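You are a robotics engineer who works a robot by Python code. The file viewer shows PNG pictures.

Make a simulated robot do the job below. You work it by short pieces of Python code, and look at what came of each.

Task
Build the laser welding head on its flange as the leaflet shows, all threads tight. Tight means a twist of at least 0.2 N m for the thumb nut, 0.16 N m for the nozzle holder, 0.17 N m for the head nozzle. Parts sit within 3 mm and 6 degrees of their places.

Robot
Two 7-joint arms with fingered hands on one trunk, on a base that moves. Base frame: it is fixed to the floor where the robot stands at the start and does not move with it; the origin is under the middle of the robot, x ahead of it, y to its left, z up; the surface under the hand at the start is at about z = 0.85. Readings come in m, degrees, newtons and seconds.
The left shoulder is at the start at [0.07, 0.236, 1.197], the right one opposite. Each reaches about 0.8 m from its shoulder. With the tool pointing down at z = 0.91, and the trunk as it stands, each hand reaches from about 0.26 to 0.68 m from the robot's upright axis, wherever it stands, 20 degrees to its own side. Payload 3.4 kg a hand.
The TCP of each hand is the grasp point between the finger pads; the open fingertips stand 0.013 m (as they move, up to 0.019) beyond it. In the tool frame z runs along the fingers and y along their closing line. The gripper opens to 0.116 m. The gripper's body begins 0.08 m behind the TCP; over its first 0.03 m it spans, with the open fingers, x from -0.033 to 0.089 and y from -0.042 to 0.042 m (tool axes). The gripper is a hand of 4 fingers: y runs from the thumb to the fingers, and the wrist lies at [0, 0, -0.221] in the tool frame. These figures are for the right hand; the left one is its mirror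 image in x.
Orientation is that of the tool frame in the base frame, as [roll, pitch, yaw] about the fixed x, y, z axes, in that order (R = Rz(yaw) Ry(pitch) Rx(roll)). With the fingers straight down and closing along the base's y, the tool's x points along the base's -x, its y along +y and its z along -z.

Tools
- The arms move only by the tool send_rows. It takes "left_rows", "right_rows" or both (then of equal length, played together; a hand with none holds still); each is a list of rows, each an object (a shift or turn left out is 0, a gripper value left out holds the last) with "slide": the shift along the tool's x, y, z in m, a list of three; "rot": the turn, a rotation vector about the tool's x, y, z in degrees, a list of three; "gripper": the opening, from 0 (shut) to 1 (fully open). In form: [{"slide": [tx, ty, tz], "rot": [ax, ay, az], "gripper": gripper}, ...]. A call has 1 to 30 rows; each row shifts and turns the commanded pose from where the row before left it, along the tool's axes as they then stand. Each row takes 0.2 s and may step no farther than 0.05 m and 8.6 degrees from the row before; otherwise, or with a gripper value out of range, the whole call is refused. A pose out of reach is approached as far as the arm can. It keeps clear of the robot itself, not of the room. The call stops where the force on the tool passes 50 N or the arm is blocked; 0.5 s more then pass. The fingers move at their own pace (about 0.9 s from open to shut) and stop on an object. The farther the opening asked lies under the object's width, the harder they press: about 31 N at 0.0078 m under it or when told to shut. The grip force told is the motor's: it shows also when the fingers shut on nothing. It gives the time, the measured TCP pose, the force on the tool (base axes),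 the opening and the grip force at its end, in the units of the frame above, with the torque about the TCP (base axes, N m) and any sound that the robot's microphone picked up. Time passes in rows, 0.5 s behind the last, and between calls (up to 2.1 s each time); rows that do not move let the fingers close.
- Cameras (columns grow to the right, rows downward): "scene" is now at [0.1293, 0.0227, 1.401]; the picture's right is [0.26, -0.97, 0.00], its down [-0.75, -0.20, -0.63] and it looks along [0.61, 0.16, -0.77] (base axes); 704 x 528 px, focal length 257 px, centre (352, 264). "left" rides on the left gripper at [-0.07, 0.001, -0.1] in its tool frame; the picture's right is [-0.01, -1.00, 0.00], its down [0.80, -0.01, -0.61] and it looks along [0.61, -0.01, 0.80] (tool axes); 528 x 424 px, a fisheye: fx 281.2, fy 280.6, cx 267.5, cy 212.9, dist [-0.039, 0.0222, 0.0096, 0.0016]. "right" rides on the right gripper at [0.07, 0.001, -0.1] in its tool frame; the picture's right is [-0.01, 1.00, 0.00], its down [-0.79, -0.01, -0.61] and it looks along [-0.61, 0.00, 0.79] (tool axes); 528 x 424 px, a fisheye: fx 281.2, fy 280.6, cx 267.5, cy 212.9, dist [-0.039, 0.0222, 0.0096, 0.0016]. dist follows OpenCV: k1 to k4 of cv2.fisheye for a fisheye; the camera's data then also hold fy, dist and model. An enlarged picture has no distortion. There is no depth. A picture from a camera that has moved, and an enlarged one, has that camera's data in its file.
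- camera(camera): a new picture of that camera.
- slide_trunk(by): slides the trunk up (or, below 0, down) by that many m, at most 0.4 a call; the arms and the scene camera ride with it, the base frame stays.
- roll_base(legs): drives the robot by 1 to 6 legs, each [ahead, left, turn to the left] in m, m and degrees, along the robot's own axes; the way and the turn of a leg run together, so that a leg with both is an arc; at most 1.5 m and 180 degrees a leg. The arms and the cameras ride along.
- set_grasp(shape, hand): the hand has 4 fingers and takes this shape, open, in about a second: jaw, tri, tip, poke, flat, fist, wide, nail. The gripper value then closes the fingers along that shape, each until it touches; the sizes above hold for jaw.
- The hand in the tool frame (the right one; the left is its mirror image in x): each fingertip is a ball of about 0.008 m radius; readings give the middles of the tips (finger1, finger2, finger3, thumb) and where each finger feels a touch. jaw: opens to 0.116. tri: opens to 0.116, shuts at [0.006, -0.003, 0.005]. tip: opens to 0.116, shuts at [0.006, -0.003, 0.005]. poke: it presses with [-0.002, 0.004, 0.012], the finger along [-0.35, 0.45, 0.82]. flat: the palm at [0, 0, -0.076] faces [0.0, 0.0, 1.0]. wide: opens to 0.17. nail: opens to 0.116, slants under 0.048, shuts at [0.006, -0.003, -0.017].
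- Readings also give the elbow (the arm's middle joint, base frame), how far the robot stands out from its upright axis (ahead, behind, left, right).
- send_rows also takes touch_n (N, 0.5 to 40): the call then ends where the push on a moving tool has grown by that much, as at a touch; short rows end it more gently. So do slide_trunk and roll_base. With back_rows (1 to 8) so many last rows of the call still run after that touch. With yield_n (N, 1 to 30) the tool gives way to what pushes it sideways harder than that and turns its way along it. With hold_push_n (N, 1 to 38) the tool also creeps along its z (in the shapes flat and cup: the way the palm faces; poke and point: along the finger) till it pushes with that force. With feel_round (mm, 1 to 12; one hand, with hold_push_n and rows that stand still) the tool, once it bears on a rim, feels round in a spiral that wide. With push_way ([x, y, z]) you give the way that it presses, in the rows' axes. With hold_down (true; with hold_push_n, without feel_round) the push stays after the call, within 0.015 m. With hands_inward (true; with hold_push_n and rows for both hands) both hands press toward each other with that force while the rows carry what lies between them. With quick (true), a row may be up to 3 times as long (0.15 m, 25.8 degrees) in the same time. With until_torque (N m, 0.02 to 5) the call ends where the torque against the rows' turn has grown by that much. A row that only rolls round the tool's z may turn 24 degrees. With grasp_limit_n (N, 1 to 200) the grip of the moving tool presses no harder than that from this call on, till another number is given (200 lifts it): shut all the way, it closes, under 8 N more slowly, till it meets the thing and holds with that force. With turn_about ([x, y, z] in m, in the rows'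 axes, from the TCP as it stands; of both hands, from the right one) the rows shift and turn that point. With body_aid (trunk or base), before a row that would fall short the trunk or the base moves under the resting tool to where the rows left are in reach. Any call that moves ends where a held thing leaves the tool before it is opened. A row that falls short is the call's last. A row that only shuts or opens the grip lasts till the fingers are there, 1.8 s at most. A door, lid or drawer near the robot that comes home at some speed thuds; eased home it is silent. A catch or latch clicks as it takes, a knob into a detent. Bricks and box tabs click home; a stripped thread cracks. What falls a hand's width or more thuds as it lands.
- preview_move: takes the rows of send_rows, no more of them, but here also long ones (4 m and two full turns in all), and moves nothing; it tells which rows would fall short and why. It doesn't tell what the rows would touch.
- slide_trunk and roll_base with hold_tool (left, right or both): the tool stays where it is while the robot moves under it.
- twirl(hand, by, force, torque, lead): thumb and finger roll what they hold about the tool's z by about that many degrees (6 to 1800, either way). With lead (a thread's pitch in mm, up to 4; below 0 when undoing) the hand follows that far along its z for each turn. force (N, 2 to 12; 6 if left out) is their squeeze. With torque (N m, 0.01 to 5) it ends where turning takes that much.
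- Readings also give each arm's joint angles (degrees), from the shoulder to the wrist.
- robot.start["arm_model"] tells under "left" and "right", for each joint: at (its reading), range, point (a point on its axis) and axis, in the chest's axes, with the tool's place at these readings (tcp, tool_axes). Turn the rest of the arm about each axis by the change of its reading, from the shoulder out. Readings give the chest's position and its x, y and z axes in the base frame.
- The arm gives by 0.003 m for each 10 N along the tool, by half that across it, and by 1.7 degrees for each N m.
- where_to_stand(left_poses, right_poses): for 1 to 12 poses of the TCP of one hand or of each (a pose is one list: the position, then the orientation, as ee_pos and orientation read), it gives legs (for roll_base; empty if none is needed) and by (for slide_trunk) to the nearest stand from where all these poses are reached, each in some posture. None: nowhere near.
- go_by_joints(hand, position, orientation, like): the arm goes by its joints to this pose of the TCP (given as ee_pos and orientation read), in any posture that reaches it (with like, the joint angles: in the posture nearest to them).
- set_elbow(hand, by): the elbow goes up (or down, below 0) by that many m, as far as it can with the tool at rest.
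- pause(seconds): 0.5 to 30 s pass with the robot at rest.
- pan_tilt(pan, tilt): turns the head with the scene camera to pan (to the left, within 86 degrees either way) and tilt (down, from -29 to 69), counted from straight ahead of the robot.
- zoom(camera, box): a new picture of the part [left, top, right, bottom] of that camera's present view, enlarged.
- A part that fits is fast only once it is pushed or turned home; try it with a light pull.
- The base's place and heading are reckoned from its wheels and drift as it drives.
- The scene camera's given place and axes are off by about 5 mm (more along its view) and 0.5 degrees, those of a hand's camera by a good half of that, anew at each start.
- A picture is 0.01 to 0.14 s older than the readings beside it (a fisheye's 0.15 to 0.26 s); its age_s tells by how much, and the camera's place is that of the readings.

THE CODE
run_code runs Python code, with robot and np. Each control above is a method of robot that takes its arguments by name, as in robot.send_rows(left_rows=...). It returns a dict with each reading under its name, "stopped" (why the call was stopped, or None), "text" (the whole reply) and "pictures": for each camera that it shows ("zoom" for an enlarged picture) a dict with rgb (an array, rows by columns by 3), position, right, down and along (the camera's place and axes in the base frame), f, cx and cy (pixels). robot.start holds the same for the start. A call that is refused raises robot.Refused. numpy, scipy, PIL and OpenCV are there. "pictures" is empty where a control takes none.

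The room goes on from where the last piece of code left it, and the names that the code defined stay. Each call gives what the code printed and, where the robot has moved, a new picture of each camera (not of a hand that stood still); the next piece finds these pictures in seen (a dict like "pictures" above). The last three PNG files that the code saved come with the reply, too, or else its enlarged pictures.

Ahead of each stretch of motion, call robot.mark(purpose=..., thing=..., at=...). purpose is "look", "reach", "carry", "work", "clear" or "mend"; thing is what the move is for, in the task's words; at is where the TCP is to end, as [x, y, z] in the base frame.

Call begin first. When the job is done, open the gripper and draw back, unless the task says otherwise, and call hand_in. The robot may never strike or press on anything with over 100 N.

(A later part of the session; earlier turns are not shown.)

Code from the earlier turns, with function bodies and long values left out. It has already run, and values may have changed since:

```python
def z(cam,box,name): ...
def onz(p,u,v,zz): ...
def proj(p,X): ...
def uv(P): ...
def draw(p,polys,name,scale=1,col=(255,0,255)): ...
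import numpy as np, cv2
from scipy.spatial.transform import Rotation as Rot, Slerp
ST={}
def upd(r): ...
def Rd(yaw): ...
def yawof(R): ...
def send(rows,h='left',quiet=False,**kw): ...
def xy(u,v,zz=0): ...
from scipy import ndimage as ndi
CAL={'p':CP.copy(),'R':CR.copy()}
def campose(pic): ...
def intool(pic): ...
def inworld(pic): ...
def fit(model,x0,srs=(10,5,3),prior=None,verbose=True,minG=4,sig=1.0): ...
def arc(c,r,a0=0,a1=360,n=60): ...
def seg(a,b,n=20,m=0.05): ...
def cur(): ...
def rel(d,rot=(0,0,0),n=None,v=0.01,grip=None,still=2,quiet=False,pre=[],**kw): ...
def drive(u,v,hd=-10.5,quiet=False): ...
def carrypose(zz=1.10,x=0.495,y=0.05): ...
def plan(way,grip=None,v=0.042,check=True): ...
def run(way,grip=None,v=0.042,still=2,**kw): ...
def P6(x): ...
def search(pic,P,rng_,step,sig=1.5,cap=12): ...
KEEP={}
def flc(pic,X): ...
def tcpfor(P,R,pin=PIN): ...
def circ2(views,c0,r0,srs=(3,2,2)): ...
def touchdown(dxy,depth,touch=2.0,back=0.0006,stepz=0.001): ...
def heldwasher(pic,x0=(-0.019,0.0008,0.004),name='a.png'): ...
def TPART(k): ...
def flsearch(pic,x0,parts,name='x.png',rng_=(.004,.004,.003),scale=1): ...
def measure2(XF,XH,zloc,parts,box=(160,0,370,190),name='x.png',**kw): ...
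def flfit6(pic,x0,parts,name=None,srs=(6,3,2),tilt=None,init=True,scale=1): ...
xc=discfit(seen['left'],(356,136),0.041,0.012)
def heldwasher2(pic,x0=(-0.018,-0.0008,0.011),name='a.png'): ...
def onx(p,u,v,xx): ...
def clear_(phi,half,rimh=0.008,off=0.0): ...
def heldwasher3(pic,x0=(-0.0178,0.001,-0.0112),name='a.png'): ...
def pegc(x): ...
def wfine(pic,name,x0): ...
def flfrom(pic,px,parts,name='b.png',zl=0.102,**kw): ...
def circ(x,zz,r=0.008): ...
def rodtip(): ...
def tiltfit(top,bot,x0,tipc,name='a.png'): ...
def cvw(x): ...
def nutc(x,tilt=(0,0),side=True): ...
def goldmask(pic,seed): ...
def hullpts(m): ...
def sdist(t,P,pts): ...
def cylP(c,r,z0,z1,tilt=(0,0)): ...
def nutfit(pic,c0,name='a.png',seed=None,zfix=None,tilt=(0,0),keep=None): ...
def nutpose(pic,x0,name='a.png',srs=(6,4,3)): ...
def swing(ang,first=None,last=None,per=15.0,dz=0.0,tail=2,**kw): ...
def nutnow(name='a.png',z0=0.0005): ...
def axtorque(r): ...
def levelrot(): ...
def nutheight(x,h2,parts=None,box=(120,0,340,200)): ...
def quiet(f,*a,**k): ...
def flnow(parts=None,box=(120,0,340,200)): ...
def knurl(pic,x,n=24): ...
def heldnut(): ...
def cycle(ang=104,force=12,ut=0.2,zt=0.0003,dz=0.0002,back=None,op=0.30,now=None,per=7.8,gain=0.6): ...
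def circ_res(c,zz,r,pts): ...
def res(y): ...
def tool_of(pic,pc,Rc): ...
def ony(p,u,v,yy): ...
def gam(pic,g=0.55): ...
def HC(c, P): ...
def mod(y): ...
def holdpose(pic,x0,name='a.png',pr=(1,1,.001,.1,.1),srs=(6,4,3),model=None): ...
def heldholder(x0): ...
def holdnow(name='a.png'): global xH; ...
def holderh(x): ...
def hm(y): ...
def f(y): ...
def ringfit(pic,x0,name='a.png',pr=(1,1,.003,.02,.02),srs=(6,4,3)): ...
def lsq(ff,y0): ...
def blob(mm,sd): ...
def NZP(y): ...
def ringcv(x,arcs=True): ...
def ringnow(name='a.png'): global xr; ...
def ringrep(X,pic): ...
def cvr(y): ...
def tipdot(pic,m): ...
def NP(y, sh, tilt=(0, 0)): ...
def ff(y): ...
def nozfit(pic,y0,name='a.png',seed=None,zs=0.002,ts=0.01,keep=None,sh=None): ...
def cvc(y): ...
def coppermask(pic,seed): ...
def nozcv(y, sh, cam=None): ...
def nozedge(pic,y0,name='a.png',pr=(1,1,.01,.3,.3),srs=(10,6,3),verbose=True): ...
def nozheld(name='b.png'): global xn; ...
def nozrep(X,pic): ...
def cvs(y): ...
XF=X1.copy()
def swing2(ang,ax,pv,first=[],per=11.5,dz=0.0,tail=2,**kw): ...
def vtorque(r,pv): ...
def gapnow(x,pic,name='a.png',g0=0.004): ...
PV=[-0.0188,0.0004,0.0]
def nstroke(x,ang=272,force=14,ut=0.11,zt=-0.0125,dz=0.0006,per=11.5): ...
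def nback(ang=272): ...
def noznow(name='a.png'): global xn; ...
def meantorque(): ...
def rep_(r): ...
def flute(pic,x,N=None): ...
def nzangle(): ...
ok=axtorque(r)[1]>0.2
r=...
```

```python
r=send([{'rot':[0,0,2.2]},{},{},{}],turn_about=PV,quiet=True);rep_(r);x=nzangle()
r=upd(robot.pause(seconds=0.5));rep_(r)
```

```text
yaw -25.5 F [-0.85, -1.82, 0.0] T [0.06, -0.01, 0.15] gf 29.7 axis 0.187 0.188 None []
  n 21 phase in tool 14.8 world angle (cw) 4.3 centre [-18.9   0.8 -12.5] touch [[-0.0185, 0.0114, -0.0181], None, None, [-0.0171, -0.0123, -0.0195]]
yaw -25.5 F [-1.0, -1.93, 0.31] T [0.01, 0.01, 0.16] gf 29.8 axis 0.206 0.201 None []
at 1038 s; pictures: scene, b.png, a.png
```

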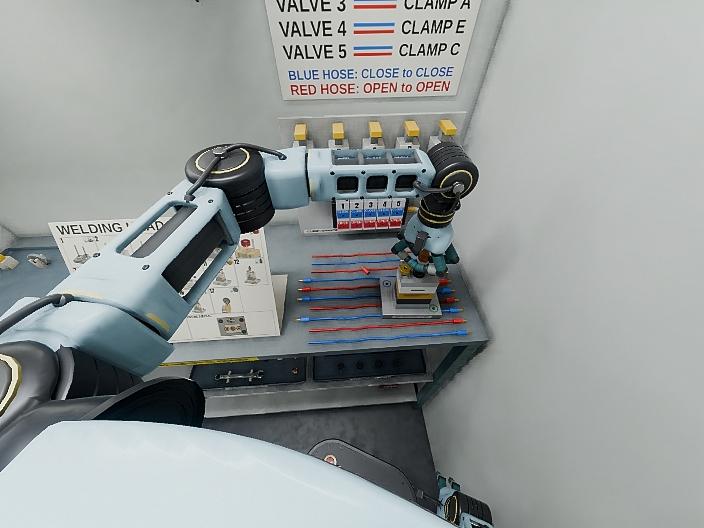

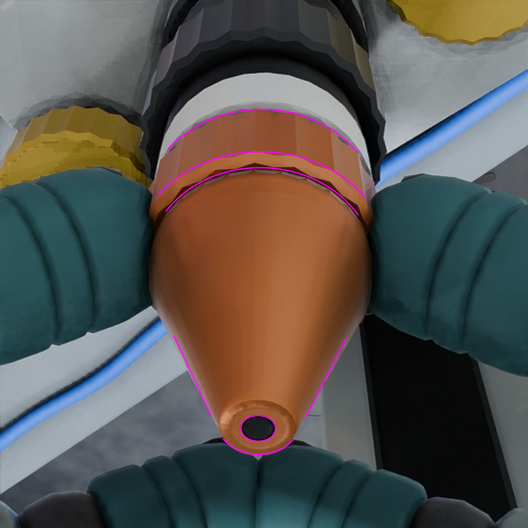

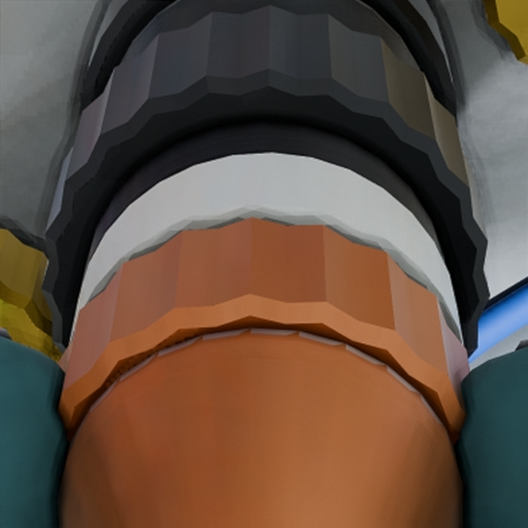

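```python
for k in range(4):
    r=send([{'rot':[0,0,4],'slide':[0,-0.0001,0]},{},{},{}],turn_about=PV,quiet=True);rep_(r);x=nzangle()
    a1=axtorque(r)[1]
    if a1>0.235:
        r=upd(robot.pause(seconds=0.5));rep_(r)
        if (a1+axtorque(r)[1])/2>0.24: break
```

```text
yaw -29.3 F [-1.47, -1.17, -0.25] T [0.06, -0.02, 0.24] gf 30.1 axis 0.282 0.272 None []
  n 21 phase in tool 15.0 world angle (cw) 8.3 centre [-18.8   1.1 -12.6] touch [[-0.0197, 0.0115, -0.0181], None, None, [-0.0179, -0.0118, -0.0194]]
yaw -29.3 F [-2.23, -1.01, 0.08] T [0.06, -0.01, 0.2] gf 29.9 axis 0.229 0.236 None []
at 1040 s; pictures: scene, left, b.png, a.png
```

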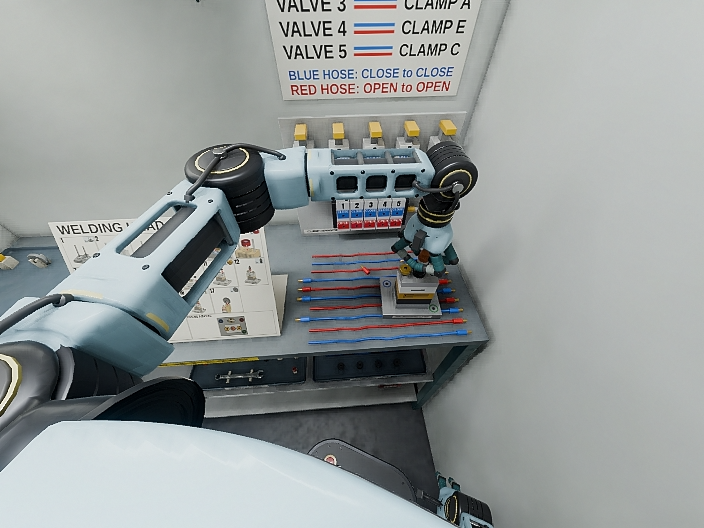

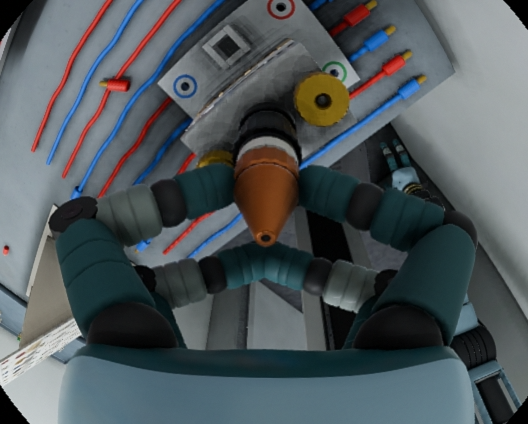

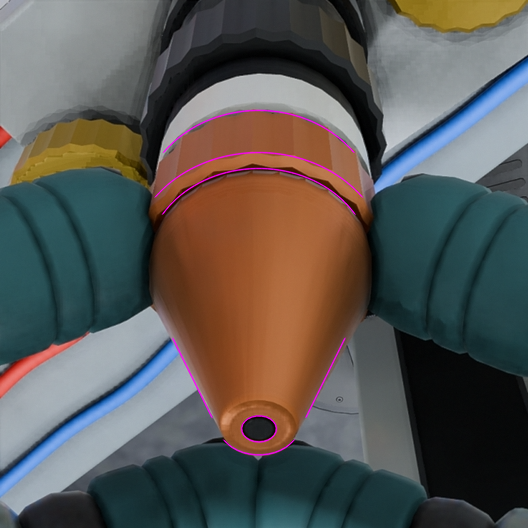

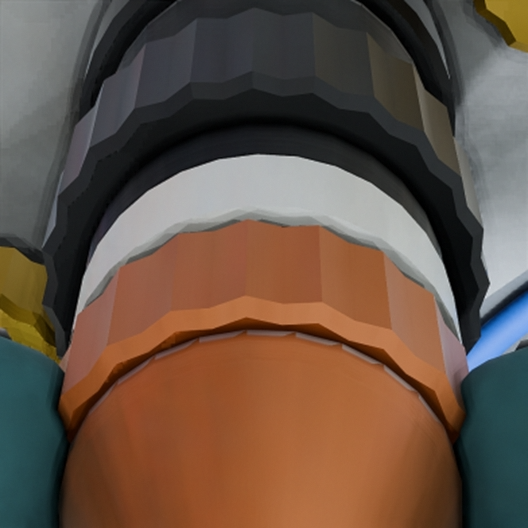

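```python
cp=carrypose(1.125,0.47,0.06)
robot.mark(purpose='clear',thing='head nozzle',at=[float(a) for a in cp])
r=send([{'gripper':0.36},{}],grasp_limit_n=12,quiet=True);rep_(r)
pc,Rc=cur()
r=run([(pc+[0,0,0.058],Rd(-29)),(cp,Rd(-30))],v=0.03,still=2)
ps=robot.camera(camera='scene')['pictures']['scene'];c_=proj(ps,[XF[0],XF[1],1.03])[0]
pz=z('scene',[int(c_[0]-28),int(c_[1]-24),int(c_[0]+28),int(c_[1]+18)],'a.png')
pz2=z('scene',[300,170,520,335],'b.png')
```

```text
yaw -29.8 F [-0.71, -0.4, -0.27] T [0.0, -0.01, 0.0] gf 0.0 axis -0.005 0.013 None []
  q end [ 99.  26. -85.  91. -81.  99. -43.] q2max 26 q1min 91 q4max 91 q5min -89 q6max 99 q7 -45..-43 elbow vmax -0.206 err 0.0000 leaf 0.239
   7 every row is in reach
t 1042.8 stop None | p [ 0.6217 -0.3556  1.1263] yaw -30.30 z [ 0.0039 -0.0003 -1.    ] F [0.1, 0.1, 0.7] T [-0.04, 0.02, -0.01] gap 0.0405 gf 0.0
   q [99.3, 26.0, -84.6, 92.0, -81.5, 99.0, -42.4] elb [0.5293, -0.0696, 1.2961] base [0.1493, -0.3271, -10.9] chest z 1.2511
   > left_mean force: [-0.65, 0.35, 0.2]
   > right_mean force: [-0.22, -0.48, -0.32]
   > left joints allow a turn about the tool's z of: [130.0, -220.0]
   cam-pose [ 0.6226 -0.3571  1.1245] yaw -30.37 z [ 0.0057 -0.0033 -1.    ]
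at 1043 s; pictures: scene, left, a.png, b.png
```

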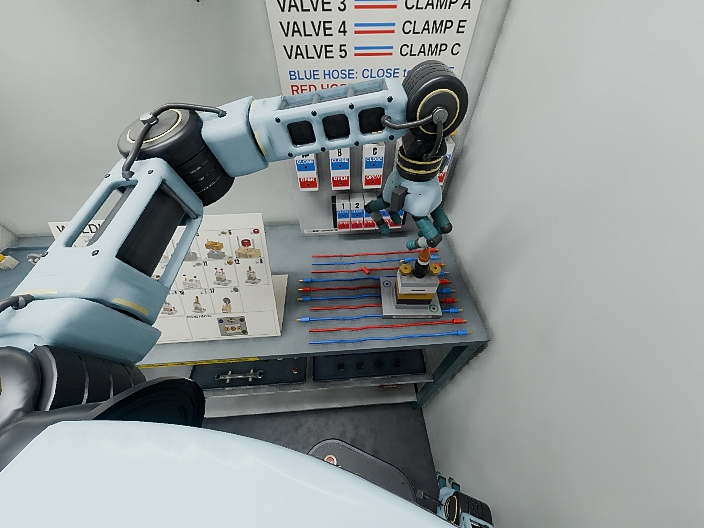

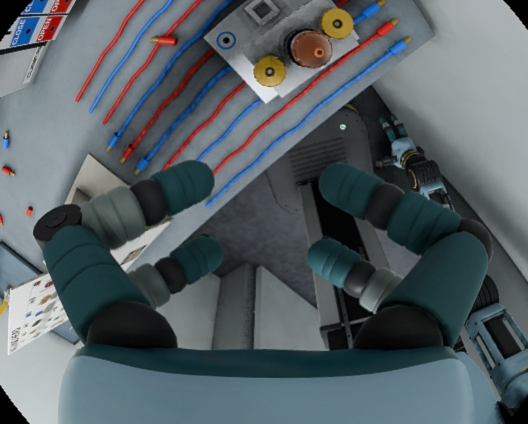

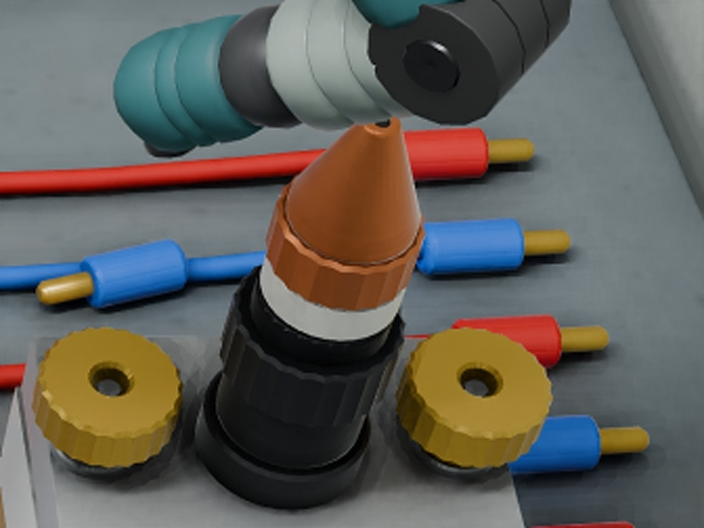

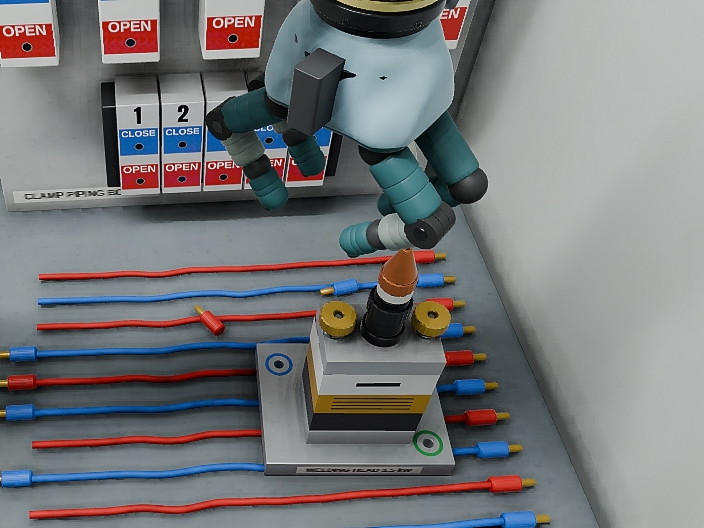

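```python
KEEP['sc_noz']=pz2
c_,R_=P6(XF)
def fl(P_): return np.round((R_.T@(np.array(P_)-c_))*1000,1)
print('green ring',fl(onz(pz2,428,443,c_[2]-0.0198)),'blue ring',fl(onz(pz2,279,365,c_[2]-0.0198)))
for px in [(466,222),(530,365),(603,526)]: print('bench right edge',uv(onz(pz2,*px,0.85)),fl(onz(pz2,*px,0.85)))
for px in [(10,211),(200,204),(370,197)]: print('panel foot if at bench level',uv(onz(pz2,*px,0.85)),fl(onz(pz2,*px,0.85)))
for px in [(122,197),(325,188)]: print('block foot',uv(onz(pz2,*px,0.86)),fl(onz(pz2,*px,0.86)))
pl=robot.camera(camera='left')['pictures']['left'];w=inworld(pl)
for px in [(435,35),(417,2)]: print('hand cam bench edge',uv(onz(w,*px,0.85)),fl(onz(w,*px,0.85)))
pz3=z('scene',[365,55,485,255],'a.png')
pz4=z('scene',[430,230,560,400],'b.png')
```

```text
green ring [-53.8  20.2 -19.8] blue ring [ 61.3 -55.8 -19.8]
bench right edge [ 0.7743 -0.7391  0.85  ] [-150.5 -255.1  -39.4]
bench right edge [ 0.5911 -0.742   0.85  ] [-167.9  -72.7  -39.4]
bench right edge [ 0.4367 -0.7452  0.85  ] [-183.3   81.   -39.4]
panel foot if at bench level [ 0.8225 -0.2633  0.85  ] [ 327.6 -265.5  -39.4]
panel foot if at bench level [ 0.8198 -0.4647  0.85  ] [ 126.7 -278.7  -39.4]
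panel foot if at bench level [ 0.8185 -0.6477  0.85  ] [ -55.9 -291.9  -39.4]
block foot [ 0.8254 -0.3822  0.86  ] [ 209.3 -277.8  -29.4]
block foot [ 0.825  -0.5987  0.86  ] [  -6.5 -294.5  -29.4]
hand cam bench edge [ 0.415  -0.7402  0.85  ] [-180.1  103.   -39.4]
hand cam bench edge [ 0.4685 -0.7448  0.85  ] [-180.4   49.3  -39.4]
at 1043 s; pictures: a.png, b.png
```

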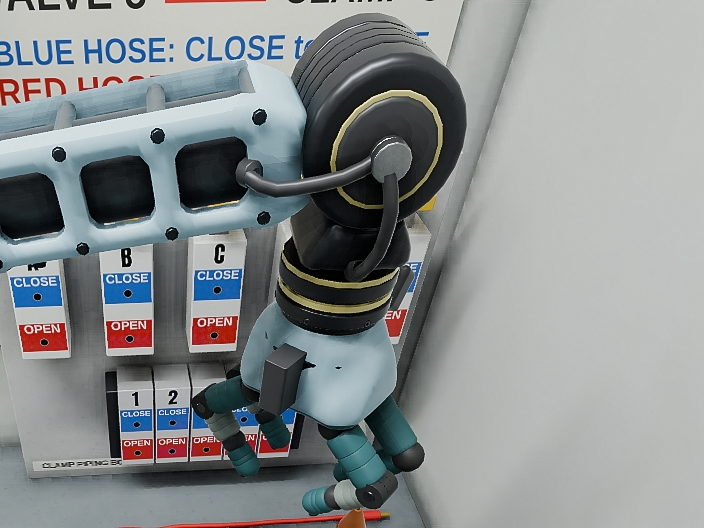

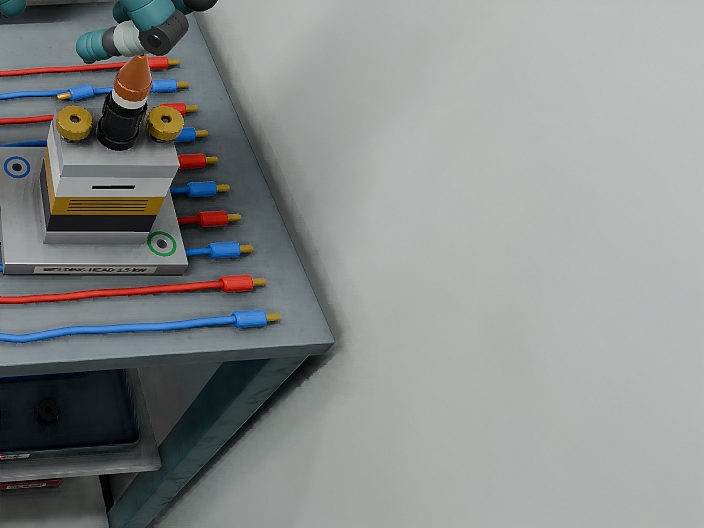

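```python
robot.mark(purpose='reach',thing='red fitting',at=[0.415,0.686,0.887])
upd(robot.set_grasp(shape='tip',hand='left'))
r=drive(0.06,0.075)
PINB=np.array([0.019,0.0008,0.0048])
FW={'R':xy(0.560,0.558,0.882),'B':xy(0.560,0.608,0.882),'G':xy(0.640,0.606,0.882)}
R=Rd(13);T=tcpfor(FW['R'],R,PINB)
way=[(xy(0.52,0.27,1.10),Rd(-5)),(T+[0,0,.11],R),(T+[0,0,.032],R)]
rows,ok=plan(way,grip=0.24)
ps=robot.camera(camera='scene')['pictures']['scene']
pz=z('scene',[275,290,460,345],'a.png')
```

```text
base [0.0532 0.0602] -10.7 stop None t 1046.2 []
  q end [  90.  106. -110.   78.  -86.   71.  -95.] q2max 113 q1min 90 q4max 127 q5min -91 q6max 103 q7 -95..-37 elbow vmax 0.520 err 0.0000 leaf 0.053
   20 every row is in reach
at 1046 s; pictures: scene, right, left, a.png
```

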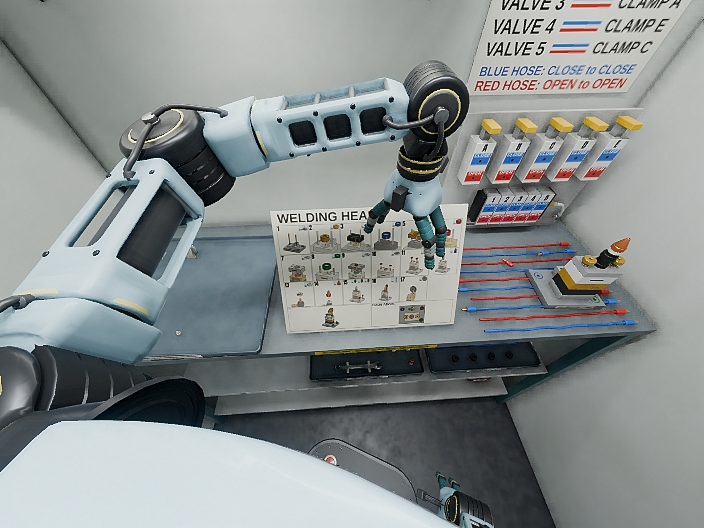

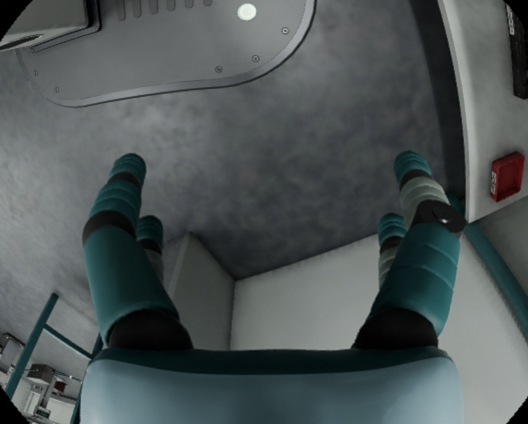

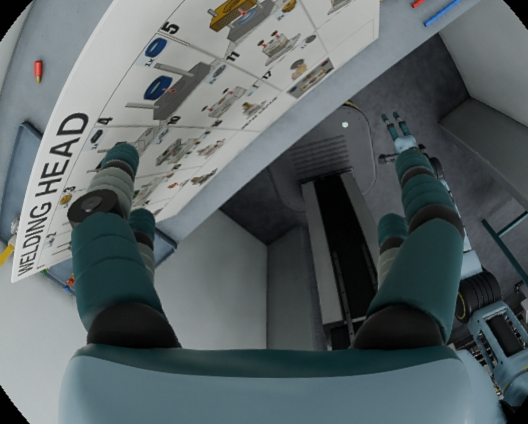

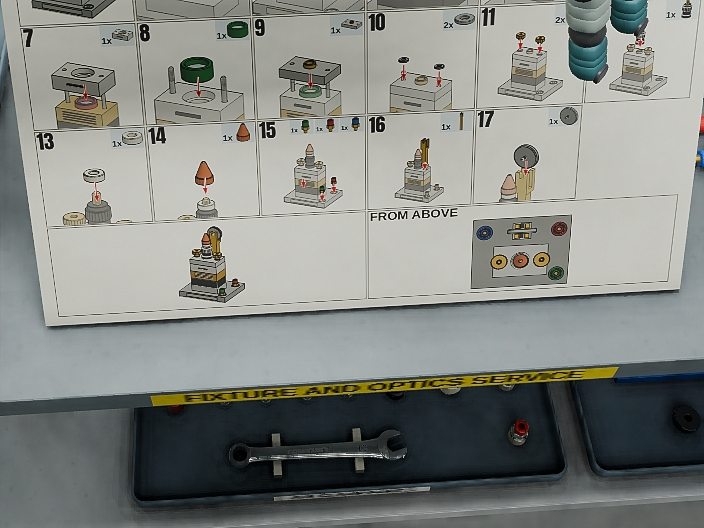

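```python
pz=z('scene',[340,275,432,308],'a.png')
pz=z('scene',[394,300,430,328],'b.png')
pz=z('scene',[312,302,348,331],'c.png')
```

```text
at 1046 s; pictures: a.png, b.png, c.png
```

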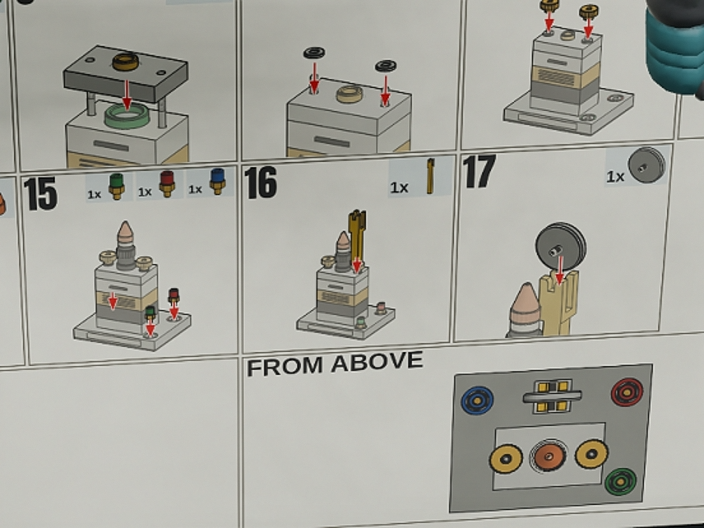

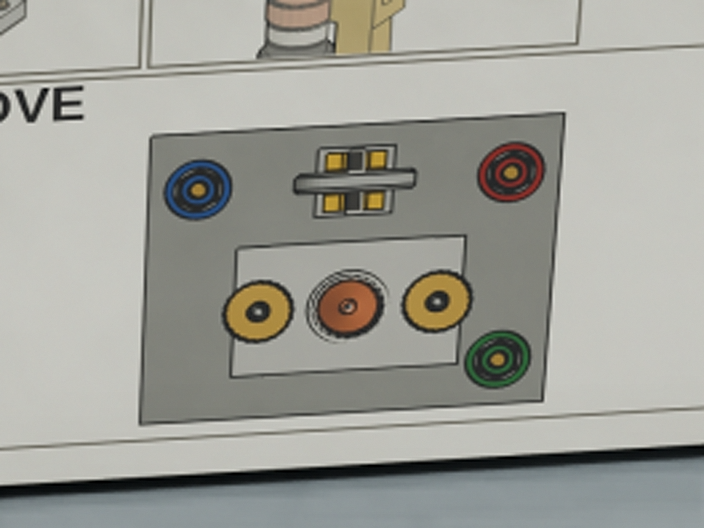

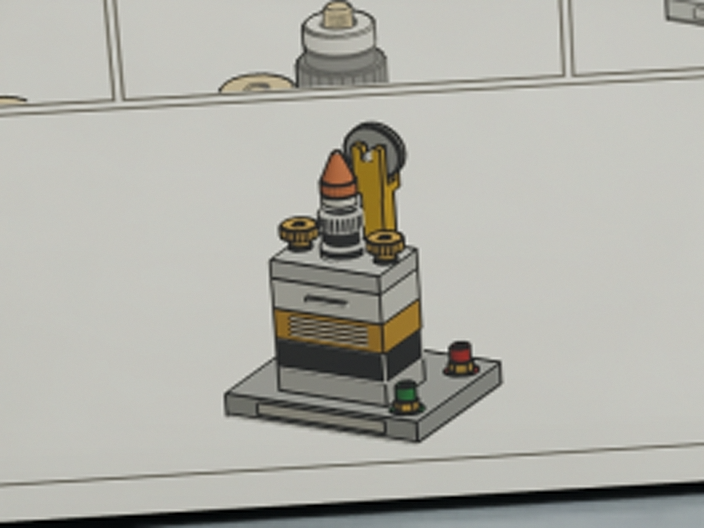

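```python
r=send(rows+[{},{}])
print(r['left_fingertips'])
hh=z('left',[205,150,330,275],'a.png')
```

```text
t 1051.4 stop None | p [0.4178 0.6856 0.92  ] yaw 13.20 z [-0.0017 -0.0004 -1.    ] F [0.1, -0.5, 0.7] T [0.03, 0.03, -0.02] gap 0.0279 gf 0.0
   q [86.1, 105.2, -106.7, 77.9, -84.6, 70.2, -94.6] elb [0.1527, 0.5709, 1.2431] base [0.0358, 0.0718, -10.7] chest z 1.2492
   > left_mean force: [0.21, -0.05, -0.3]
   > right_mean force: [-0.15, -0.06, -0.2]
   > left joints allow a turn about the tool's z of: [70.0, -260.0]
[[-0.0186, 0.022, 0.0039], [0.0184, 0.0216, 0.0054], [0.0192, -0.0217, 0.0055], [-0.0179, -0.022, 0.0052]]
at 1051 s; pictures: scene, left, a.png
```

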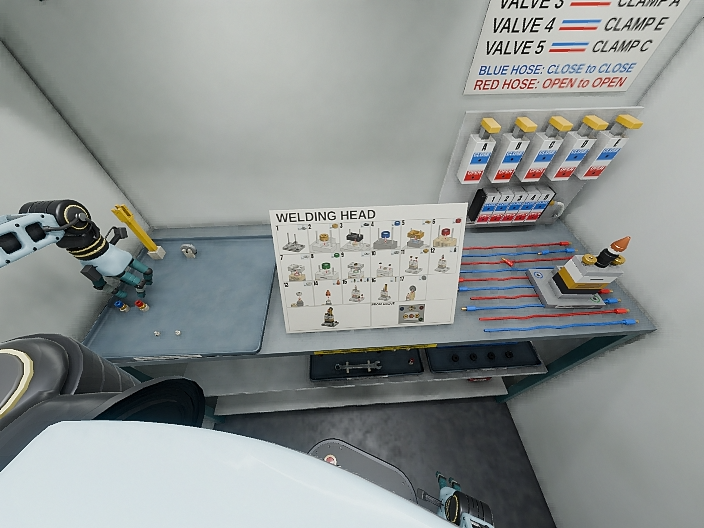

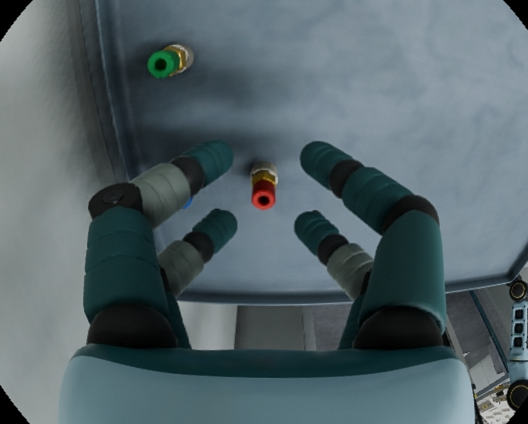

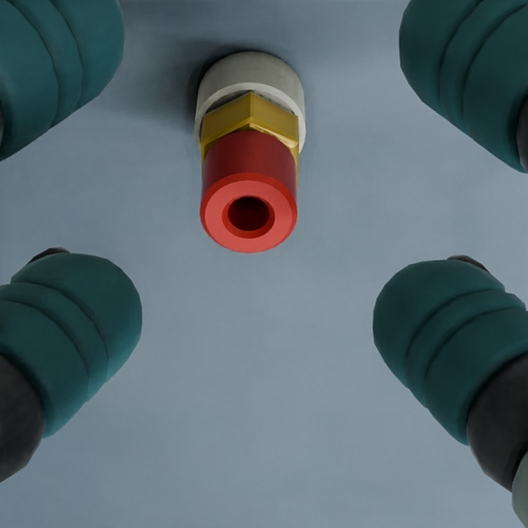

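```python
hh=z('left',[232,152,296,216],'a.png');t=intool(hh);pc,Rc=campose(hh);zf=pc[2]-0.854
def capcv(y,L_=0.0125,stem=None,hole=True):
    # y: centre of the cap's top face, tilts
    Rw=Rot.from_rotvec([y[3],y[4],0]).as_matrix();o=Rw.T@(CAL['p']-y[:3]);a0=np.degrees(np.arctan2(o[1],o[0]))
    L=[arc([0,0,0.0007],0.007,a0+110,a0+250,30),arc([0,0,0.0007],0.0030,a0-60,a0+60,16),arc([0,0,0.0007],0.0030,a0+120,a0+240,16),arc([0,0,L_],0.007,a0-55,a0+55,24)]
    da=np.degrees(np.arccos(0.007/np.hypot(o[0],o[1])))
    for sg in (1,-1):
        a=np.radians(a0+sg*da);d=0.007*np.array([np.cos(a),np.sin(a),0]);L.append(seg(d+[0,0,0.002],d+[0,0,0.0105],12))
    return [P_@Rw.T+y[:3] for P_ in L]
c0=onz(t,258,398,zf-0.034);print(c0)
def mdl(y): return capcv(np.array([y[0],y[1],y[2],0,0]),y[3])+[arc([y[4],y[5],zf],0.009,125,235,24),arc([y[4],y[5],zf-y[6]],0.009,110,250,24)]
y=fit(lambda y:[(t,P_) for P_ in mdl(y)],[*c0,0.0125,c0[0],c0[1],0.0105],srs=(8,5,3),minG=1);draw(t,mdl(y),'a.png');print('top over floor',zf-y[2])
```

```text
[0.0235 0.003  0.0319]
fit [0.0233 0.0027 0.0311 0.0148 0.0228 0.0028 0.0103] n 139 of 158 inl 0.82 med 0.37 px
top over floor 0.03472144489441012
at 1051 s; pictures: a.png
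```

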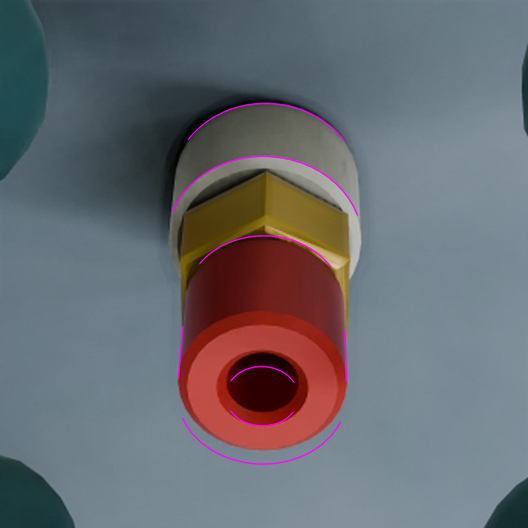

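```python
c0=onz(t,262,386,zf-0.034);print(c0)
y=fit(lambda y:[(t,P_) for P_ in mdl(y)],[*c0,0.0125,c0[0],c0[1],0.0105],srs=(6,4,3),minG=1);draw(t,mdl(y),'a.png');print('top over floor',zf-y[2])
```

```text
[0.0222 0.0027 0.0319]
fit [0.0231 0.0026 0.0328 0.0127 0.0228 0.0028 0.0103] n 158 of 158 inl 0.91 med 0.23 px
top over floor 0.03306534501990798
at 1051 s; pictures: a.png
```

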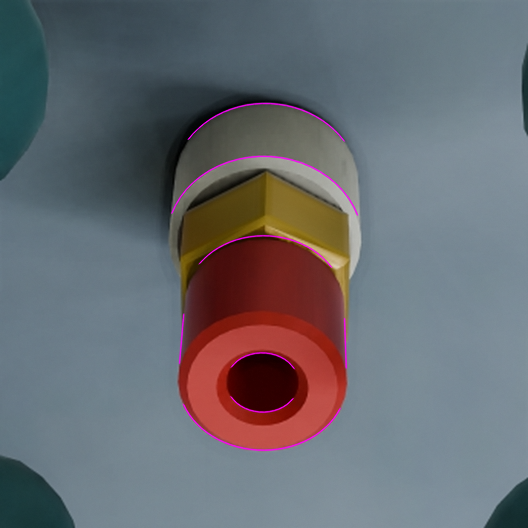

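```python
PCB=np.array([0.0194,0.0009]);CB=[227,175,307,255]
def capnow(name='a.png',y0=None,rng=(.003,.003,.003),pr=(1,1,.003,.01,.01),srs=(6,4,3)):
    global xc
    h_=z('left',CB,name);t=intool(h_);y0=np.array(xc if y0 is None else y0,float)
    if rng: y0[:3]+=search(t,np.concatenate(capcv(y0,0.0127)),rng,(.0002,.0002,.0005))
    y=fit(lambda y:[(t,P_) for P_ in capcv(y,0.0127)],y0,srs=srs,minG=1,prior=list(pr),verbose=False);draw(t,capcv(y,0.0127),name);xc=y
    print('cap top',np.round(y[:3]*1000,2),'tilt',np.round(np.degrees(y[3:5]),1));return h_
r=rel([0.0033,0.0016,0.0335],n=5,grip=0.19)
h_=capnow(y0=[*PCB,-0.001,0,0]);print(r['left_fingertips'])
```

```text
t 1053.0 stop None | p [0.4116 0.6872 0.8879] yaw 13.20 z [-0.0017 -0.0004 -1.    ] F [-0.1, 0.7, 0.3] T [-0.01, 0.01, 0.01] gap 0.0212 gf 0.0
   q [89.0, 103.4, -115.5, 75.7, -82.8, 64.4, -95.7] elb [0.1588, 0.5666, 1.2373] base [0.0358, 0.0718, -10.7] chest z 1.2511
   > left_mean force: [0.12, 0.21, -0.32]
   > right_mean force: [0.27, -0.02, -0.33]
   > left joints allow a turn about the tool's z of: [70.0, -260.0]
cap top [18.11  1.57  0.1 ] tilt [ 0. -0.]
[[-0.0187, 0.019, 0.0038], [0.0199, 0.0186, 0.0053], [0.0188, -0.0187, 0.0042], [-0.0182, -0.0191, 0.0062]]
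at 1053 s; pictures: scene, left, a.png
```

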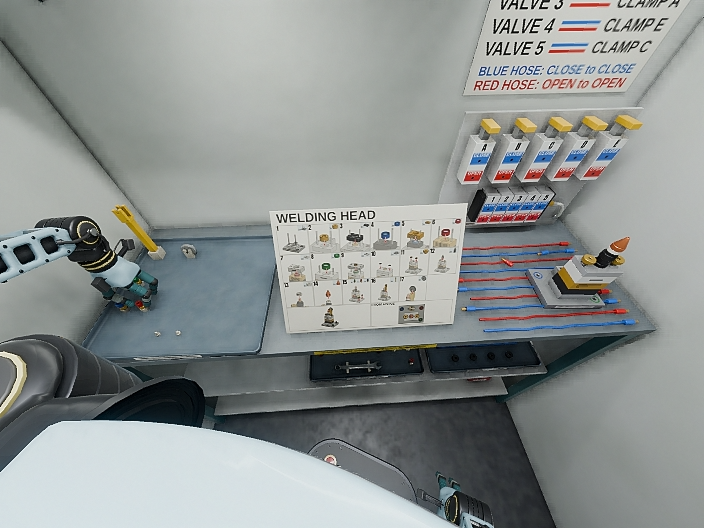

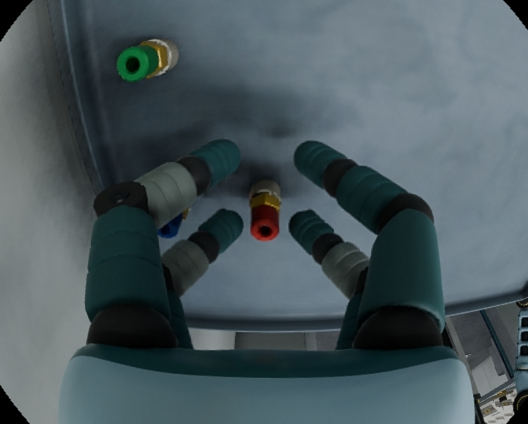

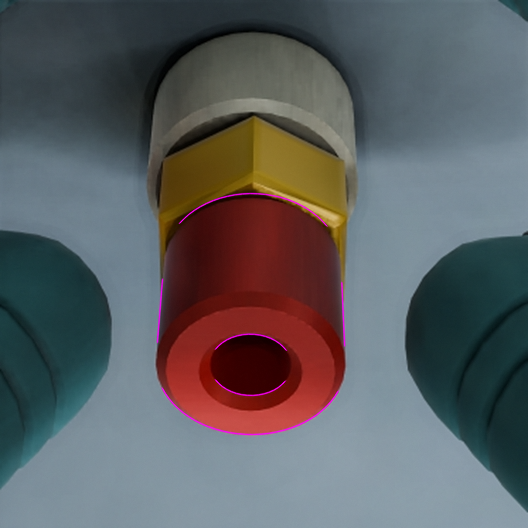

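```python
t=intool(h_);print(proj(t,np.array([[0.0194,0.0106,0.005],[0.0194,-0.0106,0.005]])),onz(t,111,323,0.005),onz(t,406,329,0.005))
```

```text
[[132.6636 340.7216]
 [410.8578 343.3175]] [0.0177 0.0122 0.005 ] [ 0.018  -0.0102  0.005 ]
at 1053 s; pictures: none, as the robot has not moved
```

```python
PCB=np.array([0.0180,0.0010])
r=send([{'slide':[0.0004,0.0005,0.0015]},{'gripper':0.0},{},{}],grasp_limit_n=10);print(r['left_fingertips'])
h_=capnow('b.png',y0=[*PCB,-0.001,0,0],pr=(1,1,.003,.1,.1))
if r.get('left_touch') and r['left_touch'][1] and r['left_touch'][2]:
    robot.mark(purpose='carry',thing='red fitting',at=[0.72,-0.46,0.89])
    r=send([{'slide':[0,0,-0.003]},{'slide':[0,0,-0.006]},{'slide':[0,0,-0.009]},{'slide':[0,0,-0.012]},{'slide':[0,0,-0.012]},{}],touch_n=8)
    h_=capnow(pr=(1,1,.003,.1,.1))
```

```text
t 1054.9 stop None | p [0.4115 0.6868 0.8869] yaw 13.20 z [-0.0017 -0.0004 -1.    ] F [0.8, -0.9, -0.7] T [0.0, 0.01, 0.01] gap 0.0007 gf 10.4
   q [88.9, 103.3, -115.7, 75.6, -82.7, 64.2, -95.7] elb [0.1588, 0.5666, 1.2373] base [0.0358, 0.0718, -10.7] chest z 1.2511
   > left_mean force: [-0.25, -0.06, -0.45]
   > left_touch: [-, [0.0198, 0.008, 0.0041], [0.0179, -0.0044, 0.0037], -]
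   > right_mean force: [-0.19, 0.14, 0.07]
   > left joints allow a turn about the tool's z of: [70.0, -260.0]
[[-0.0179, 0.0079, 0.0053], [0.0193, 0.0131, 0.0033], [0.0187, -0.0107, 0.004], [-0.0173, -0.0035, 0.0036]]
cap top [17.93  2.22 -1.82] tilt [ 0.2 -0.4]
t 1057.2 stop None | p [0.4106 0.6873 0.9289] yaw 13.20 z [ 0. -0. -1.] F [-0.7, 0.4, -0.1] T [-0.01, -0.03, -0.01] gap 0.0006 gf 10.4
   q [88.7, 107.4, -107.0, 79.7, -86.3, 72.1, -94.5] elb [0.1412, 0.5699, 1.2423] base [0.0358, 0.0718, -10.7] chest z 1.2511
   > left_touch: [-, [0.0193, 0.0081, 0.0043], [0.0177, -0.0047, 0.0044], -]
   > left joints allow a turn about the tool's z of: [70.0, -260.0]
cap top [17.99  2.16 -1.68] tilt [ 0.4 -0.2]
at 1057 s; pictures: scene, left, b.png, a.png
```

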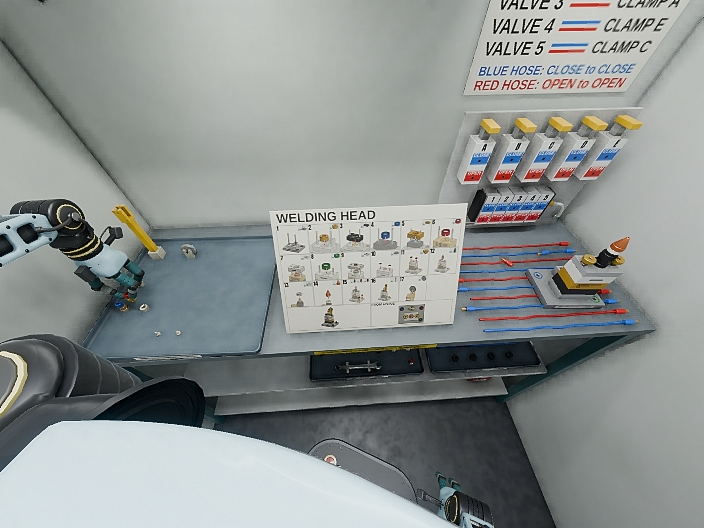

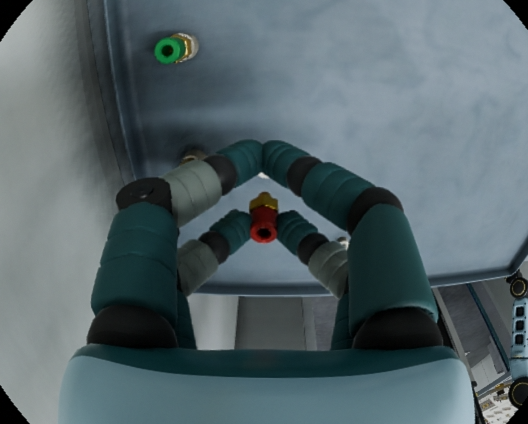

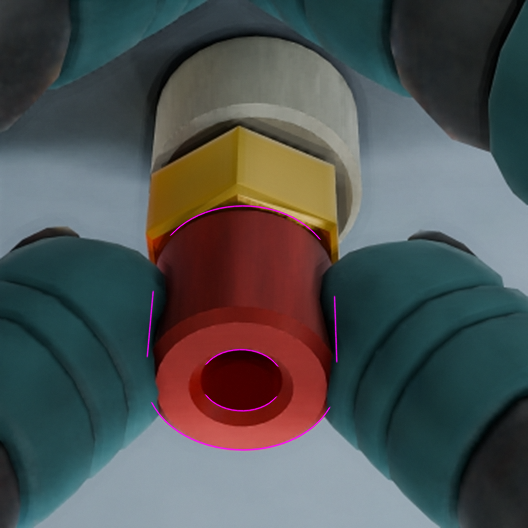

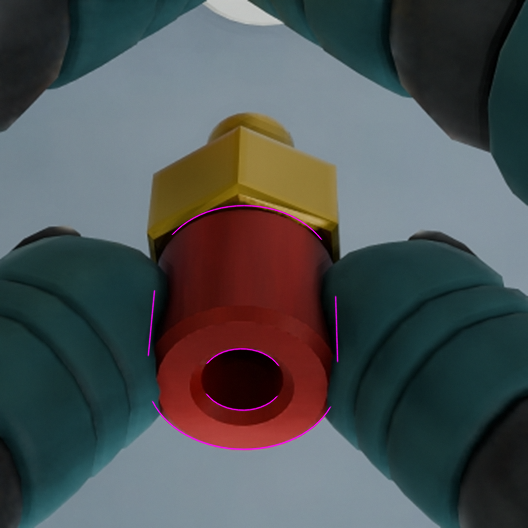

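```python
def fitcv(y):
    Rw=Rot.from_rotvec([y[3],y[4],0]).as_matrix();o=Rw.T@(CAL['p']-y[:3]);a0=np.degrees(np.arctan2(o[1],o[0]))
    L=[arc([0,0,0.0007],0.007,a0+125,a0+235,30),arc([0,0,0.0007],0.0030,a0-60,a0+60,16),arc([0,0,0.0007],0.0030,a0+120,a0+240,16),arc([0,0,0.0127],0.007,a0-45,a0+45,24),arc([0,0,STEM[1]],STEM[0],a0-60,a0+60,20)]
    return [P_@Rw.T+y[:3] for P_ in L]
t=intool(h_);y=xc.copy()
def m_(q): return [arc(y[:3]+[q[2],q[3],q[1]],q[0],120,240,20)]
q=fit(lambda q:[(t,P_) for P_ in m_(q)],[0.0038,0.0305,0,0],srs=(14,6,3),minG=1,prior=[.001,.005,.0001,.001]);STEM=q[:2].copy();draw(t,m_(q),'b.png')
def heldfit(name='a.png',srs=(8,4,3)):
    global xc
    h_=z('left',CB,name);t=intool(h_)
    y=fit(lambda y:[(t,P_) for P_ in fitcv(y)],xc,srs=srs,minG=1,prior=[1,1,.001,.1,.1],verbose=False);draw(t,fitcv(y),name);xc=y
    Rw=Rot.from_rotvec([y[3],y[4],0]).as_matrix();tip=y[:3]+Rw@[0,0,0.033]
    print('cap top',np.round(y[:3]*1000,2),'tilt',np.round(np.degrees(y[3:5]),1),'stem tip',np.round(tip*1000,2));return tip
heldfit()
r=run([(xy(0.53,0.42,1.02),Rd(13)),(xy(0.50,0.25,1.11),Rd(12)),(carrypose(1.135,0.47,0.06),Rd(11))],v=0.042,still=0)
tip=heldfit()
```

```text
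fit [ 0.0036  0.0309 -0.     -0.0001] n 24 of 20 inl 1.00 med 0.07 px
cap top [17.9   2.15 -1.75] tilt [0.3 0.1] stem tip [17.93  1.98 31.25]
  q end [100.  23. -83.  89. -81. 101.  -2.] q2max 117 q1min 89 q4max 131 q5min -91 q6max 104 q7 -93..-1 elbow vmax 0.523 err 0.0000 leaf 0.079
   19 every row is in reach
t 1061.8 stop None | p [0.5064 0.0404 1.1337] yaw 10.50 z [-0.0072  0.0004 -1.    ] F [0.4, -0.4, -0.8] T [0.0, -0.01, -0.06] gap 0.0006 gf 9.6
   q [99.3, 23.4, -83.7, 89.4, -81.2, 100.1, -1.3] elb [0.4151, 0.3285, 1.2971] base [0.0358, 0.0718, -10.7] chest z 1.2519
   > left_touch: [-, [0.0189, 0.0072, 0.0038], [0.0178, -0.0065, 0.004], -]
   > left joints allow a turn about the tool's z of: [170.0, -200.0]
   cam-pose [0.5065 0.0419 1.1316] yaw 10.83 z [-0.0025  0.0013 -1.    ]
cap top [17.11  2.   -2.14] tilt [0.1 0.3] stem tip [17.26  1.91 30.86]
at 1062 s; pictures: scene, left, b.png, a.png
```

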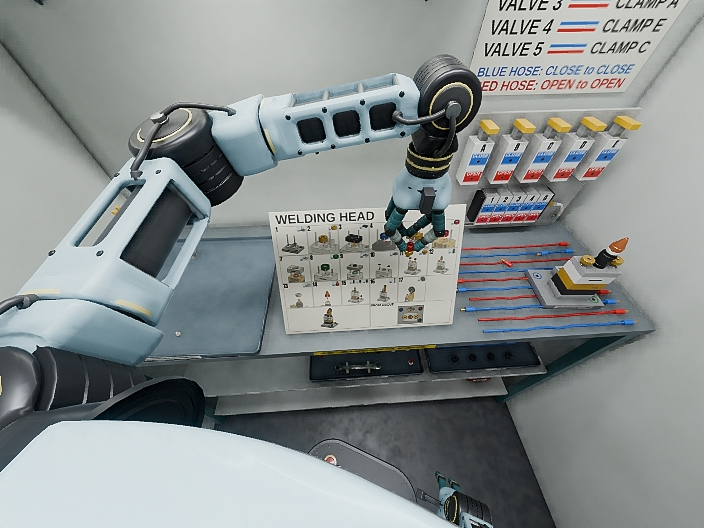

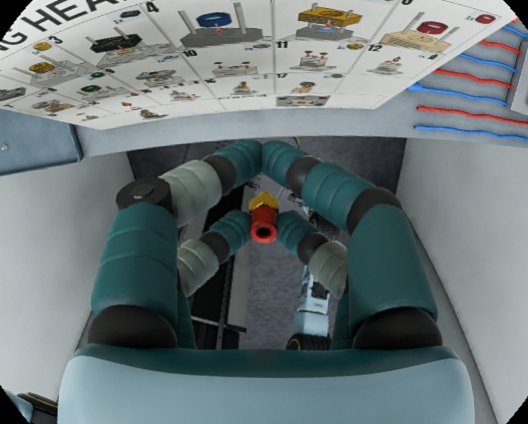

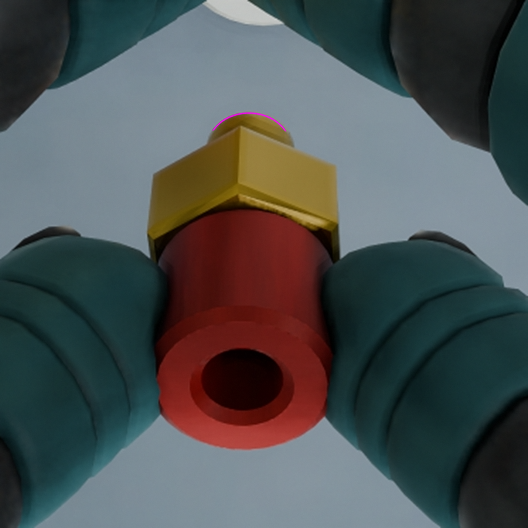

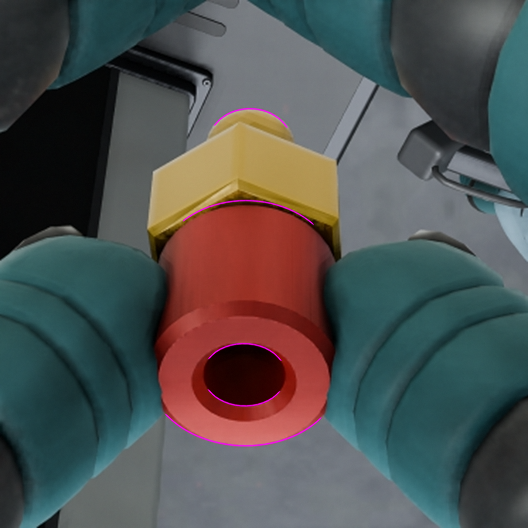

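```python
HOLE={'R':np.array([-0.057,-0.052,-0.0198]),'G':np.array([-0.057,0.026,-0.0198]),'B':np.array([0.057,-0.052,-0.0198])}
def sceneoff(XFa):
    ps=robot.camera(camera='scene')['pictures']['scene'];c_,R_=P6(XFa);q=proj(ps,c_)[0]
    p_=z('scene',[int(q[0]-48),int(q[1]-36),int(q[0]+48),int(q[1]+36)],'c.png');im=p_['rgb'].astype(float);out=[]
    for k,mm in [('G',(im[...,1]>1.4*im[...,0])&(im[...,1]>1.2*im[...,2])),('B',(im[...,2]>1.5*im[...,0])&(im[...,2]>1.15*im[...,1]))]:
        h0=c_+R_@HOLE[k];rg=np.concatenate([arc(h0,0.012,n=40),arc(h0,0.009,n=40)]);mid=arc(h0,0.0105,n=60);best=(-1,None)
        mf=ndi.gaussian_filter(mm.astype(float),1.5)
        for dx in np.arange(-0.014,0.0141,0.0005):
            for dy in np.arange(-0.014,0.0141,0.0005):
                qq=proj(p_,mid+[dx,dy,0]);sc=ndi.map_coordinates(mf,[qq[:,1]-.5,qq[:,0]-.5],order=1).mean()
                if sc>best[0]: best=(sc,np.array([dx,dy,0]))
        out.append(best[1]);print(k,'score %.2f'%best[0],'off (flange, mm)',np.round(R_.T@best[1]*1000,1))
    return np.mean(out,0)
r=drive(0.06,-0.365)
tip=heldfit()
d=sceneoff(XF)-P6(XF)[1]@[0.0037,-0.0048,0];print(d)
```

```text
base [ 0.0666 -0.3466] -10.7 stop None t 1064.8 []
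cap top [17.14  2.03 -2.1 ] tilt [0.7 0.5] stem tip [17.41  1.65 30.9 ]
G score 0.99 off (flange, mm) [ 0.7 -4.7  0. ]
B score 0.98 off (flange, mm) [ 1.8 -3.9  0. ]
[-0.     -0.0025  0.    ]
at 1065 s; pictures: scene, right, left, a.png, c.png
```

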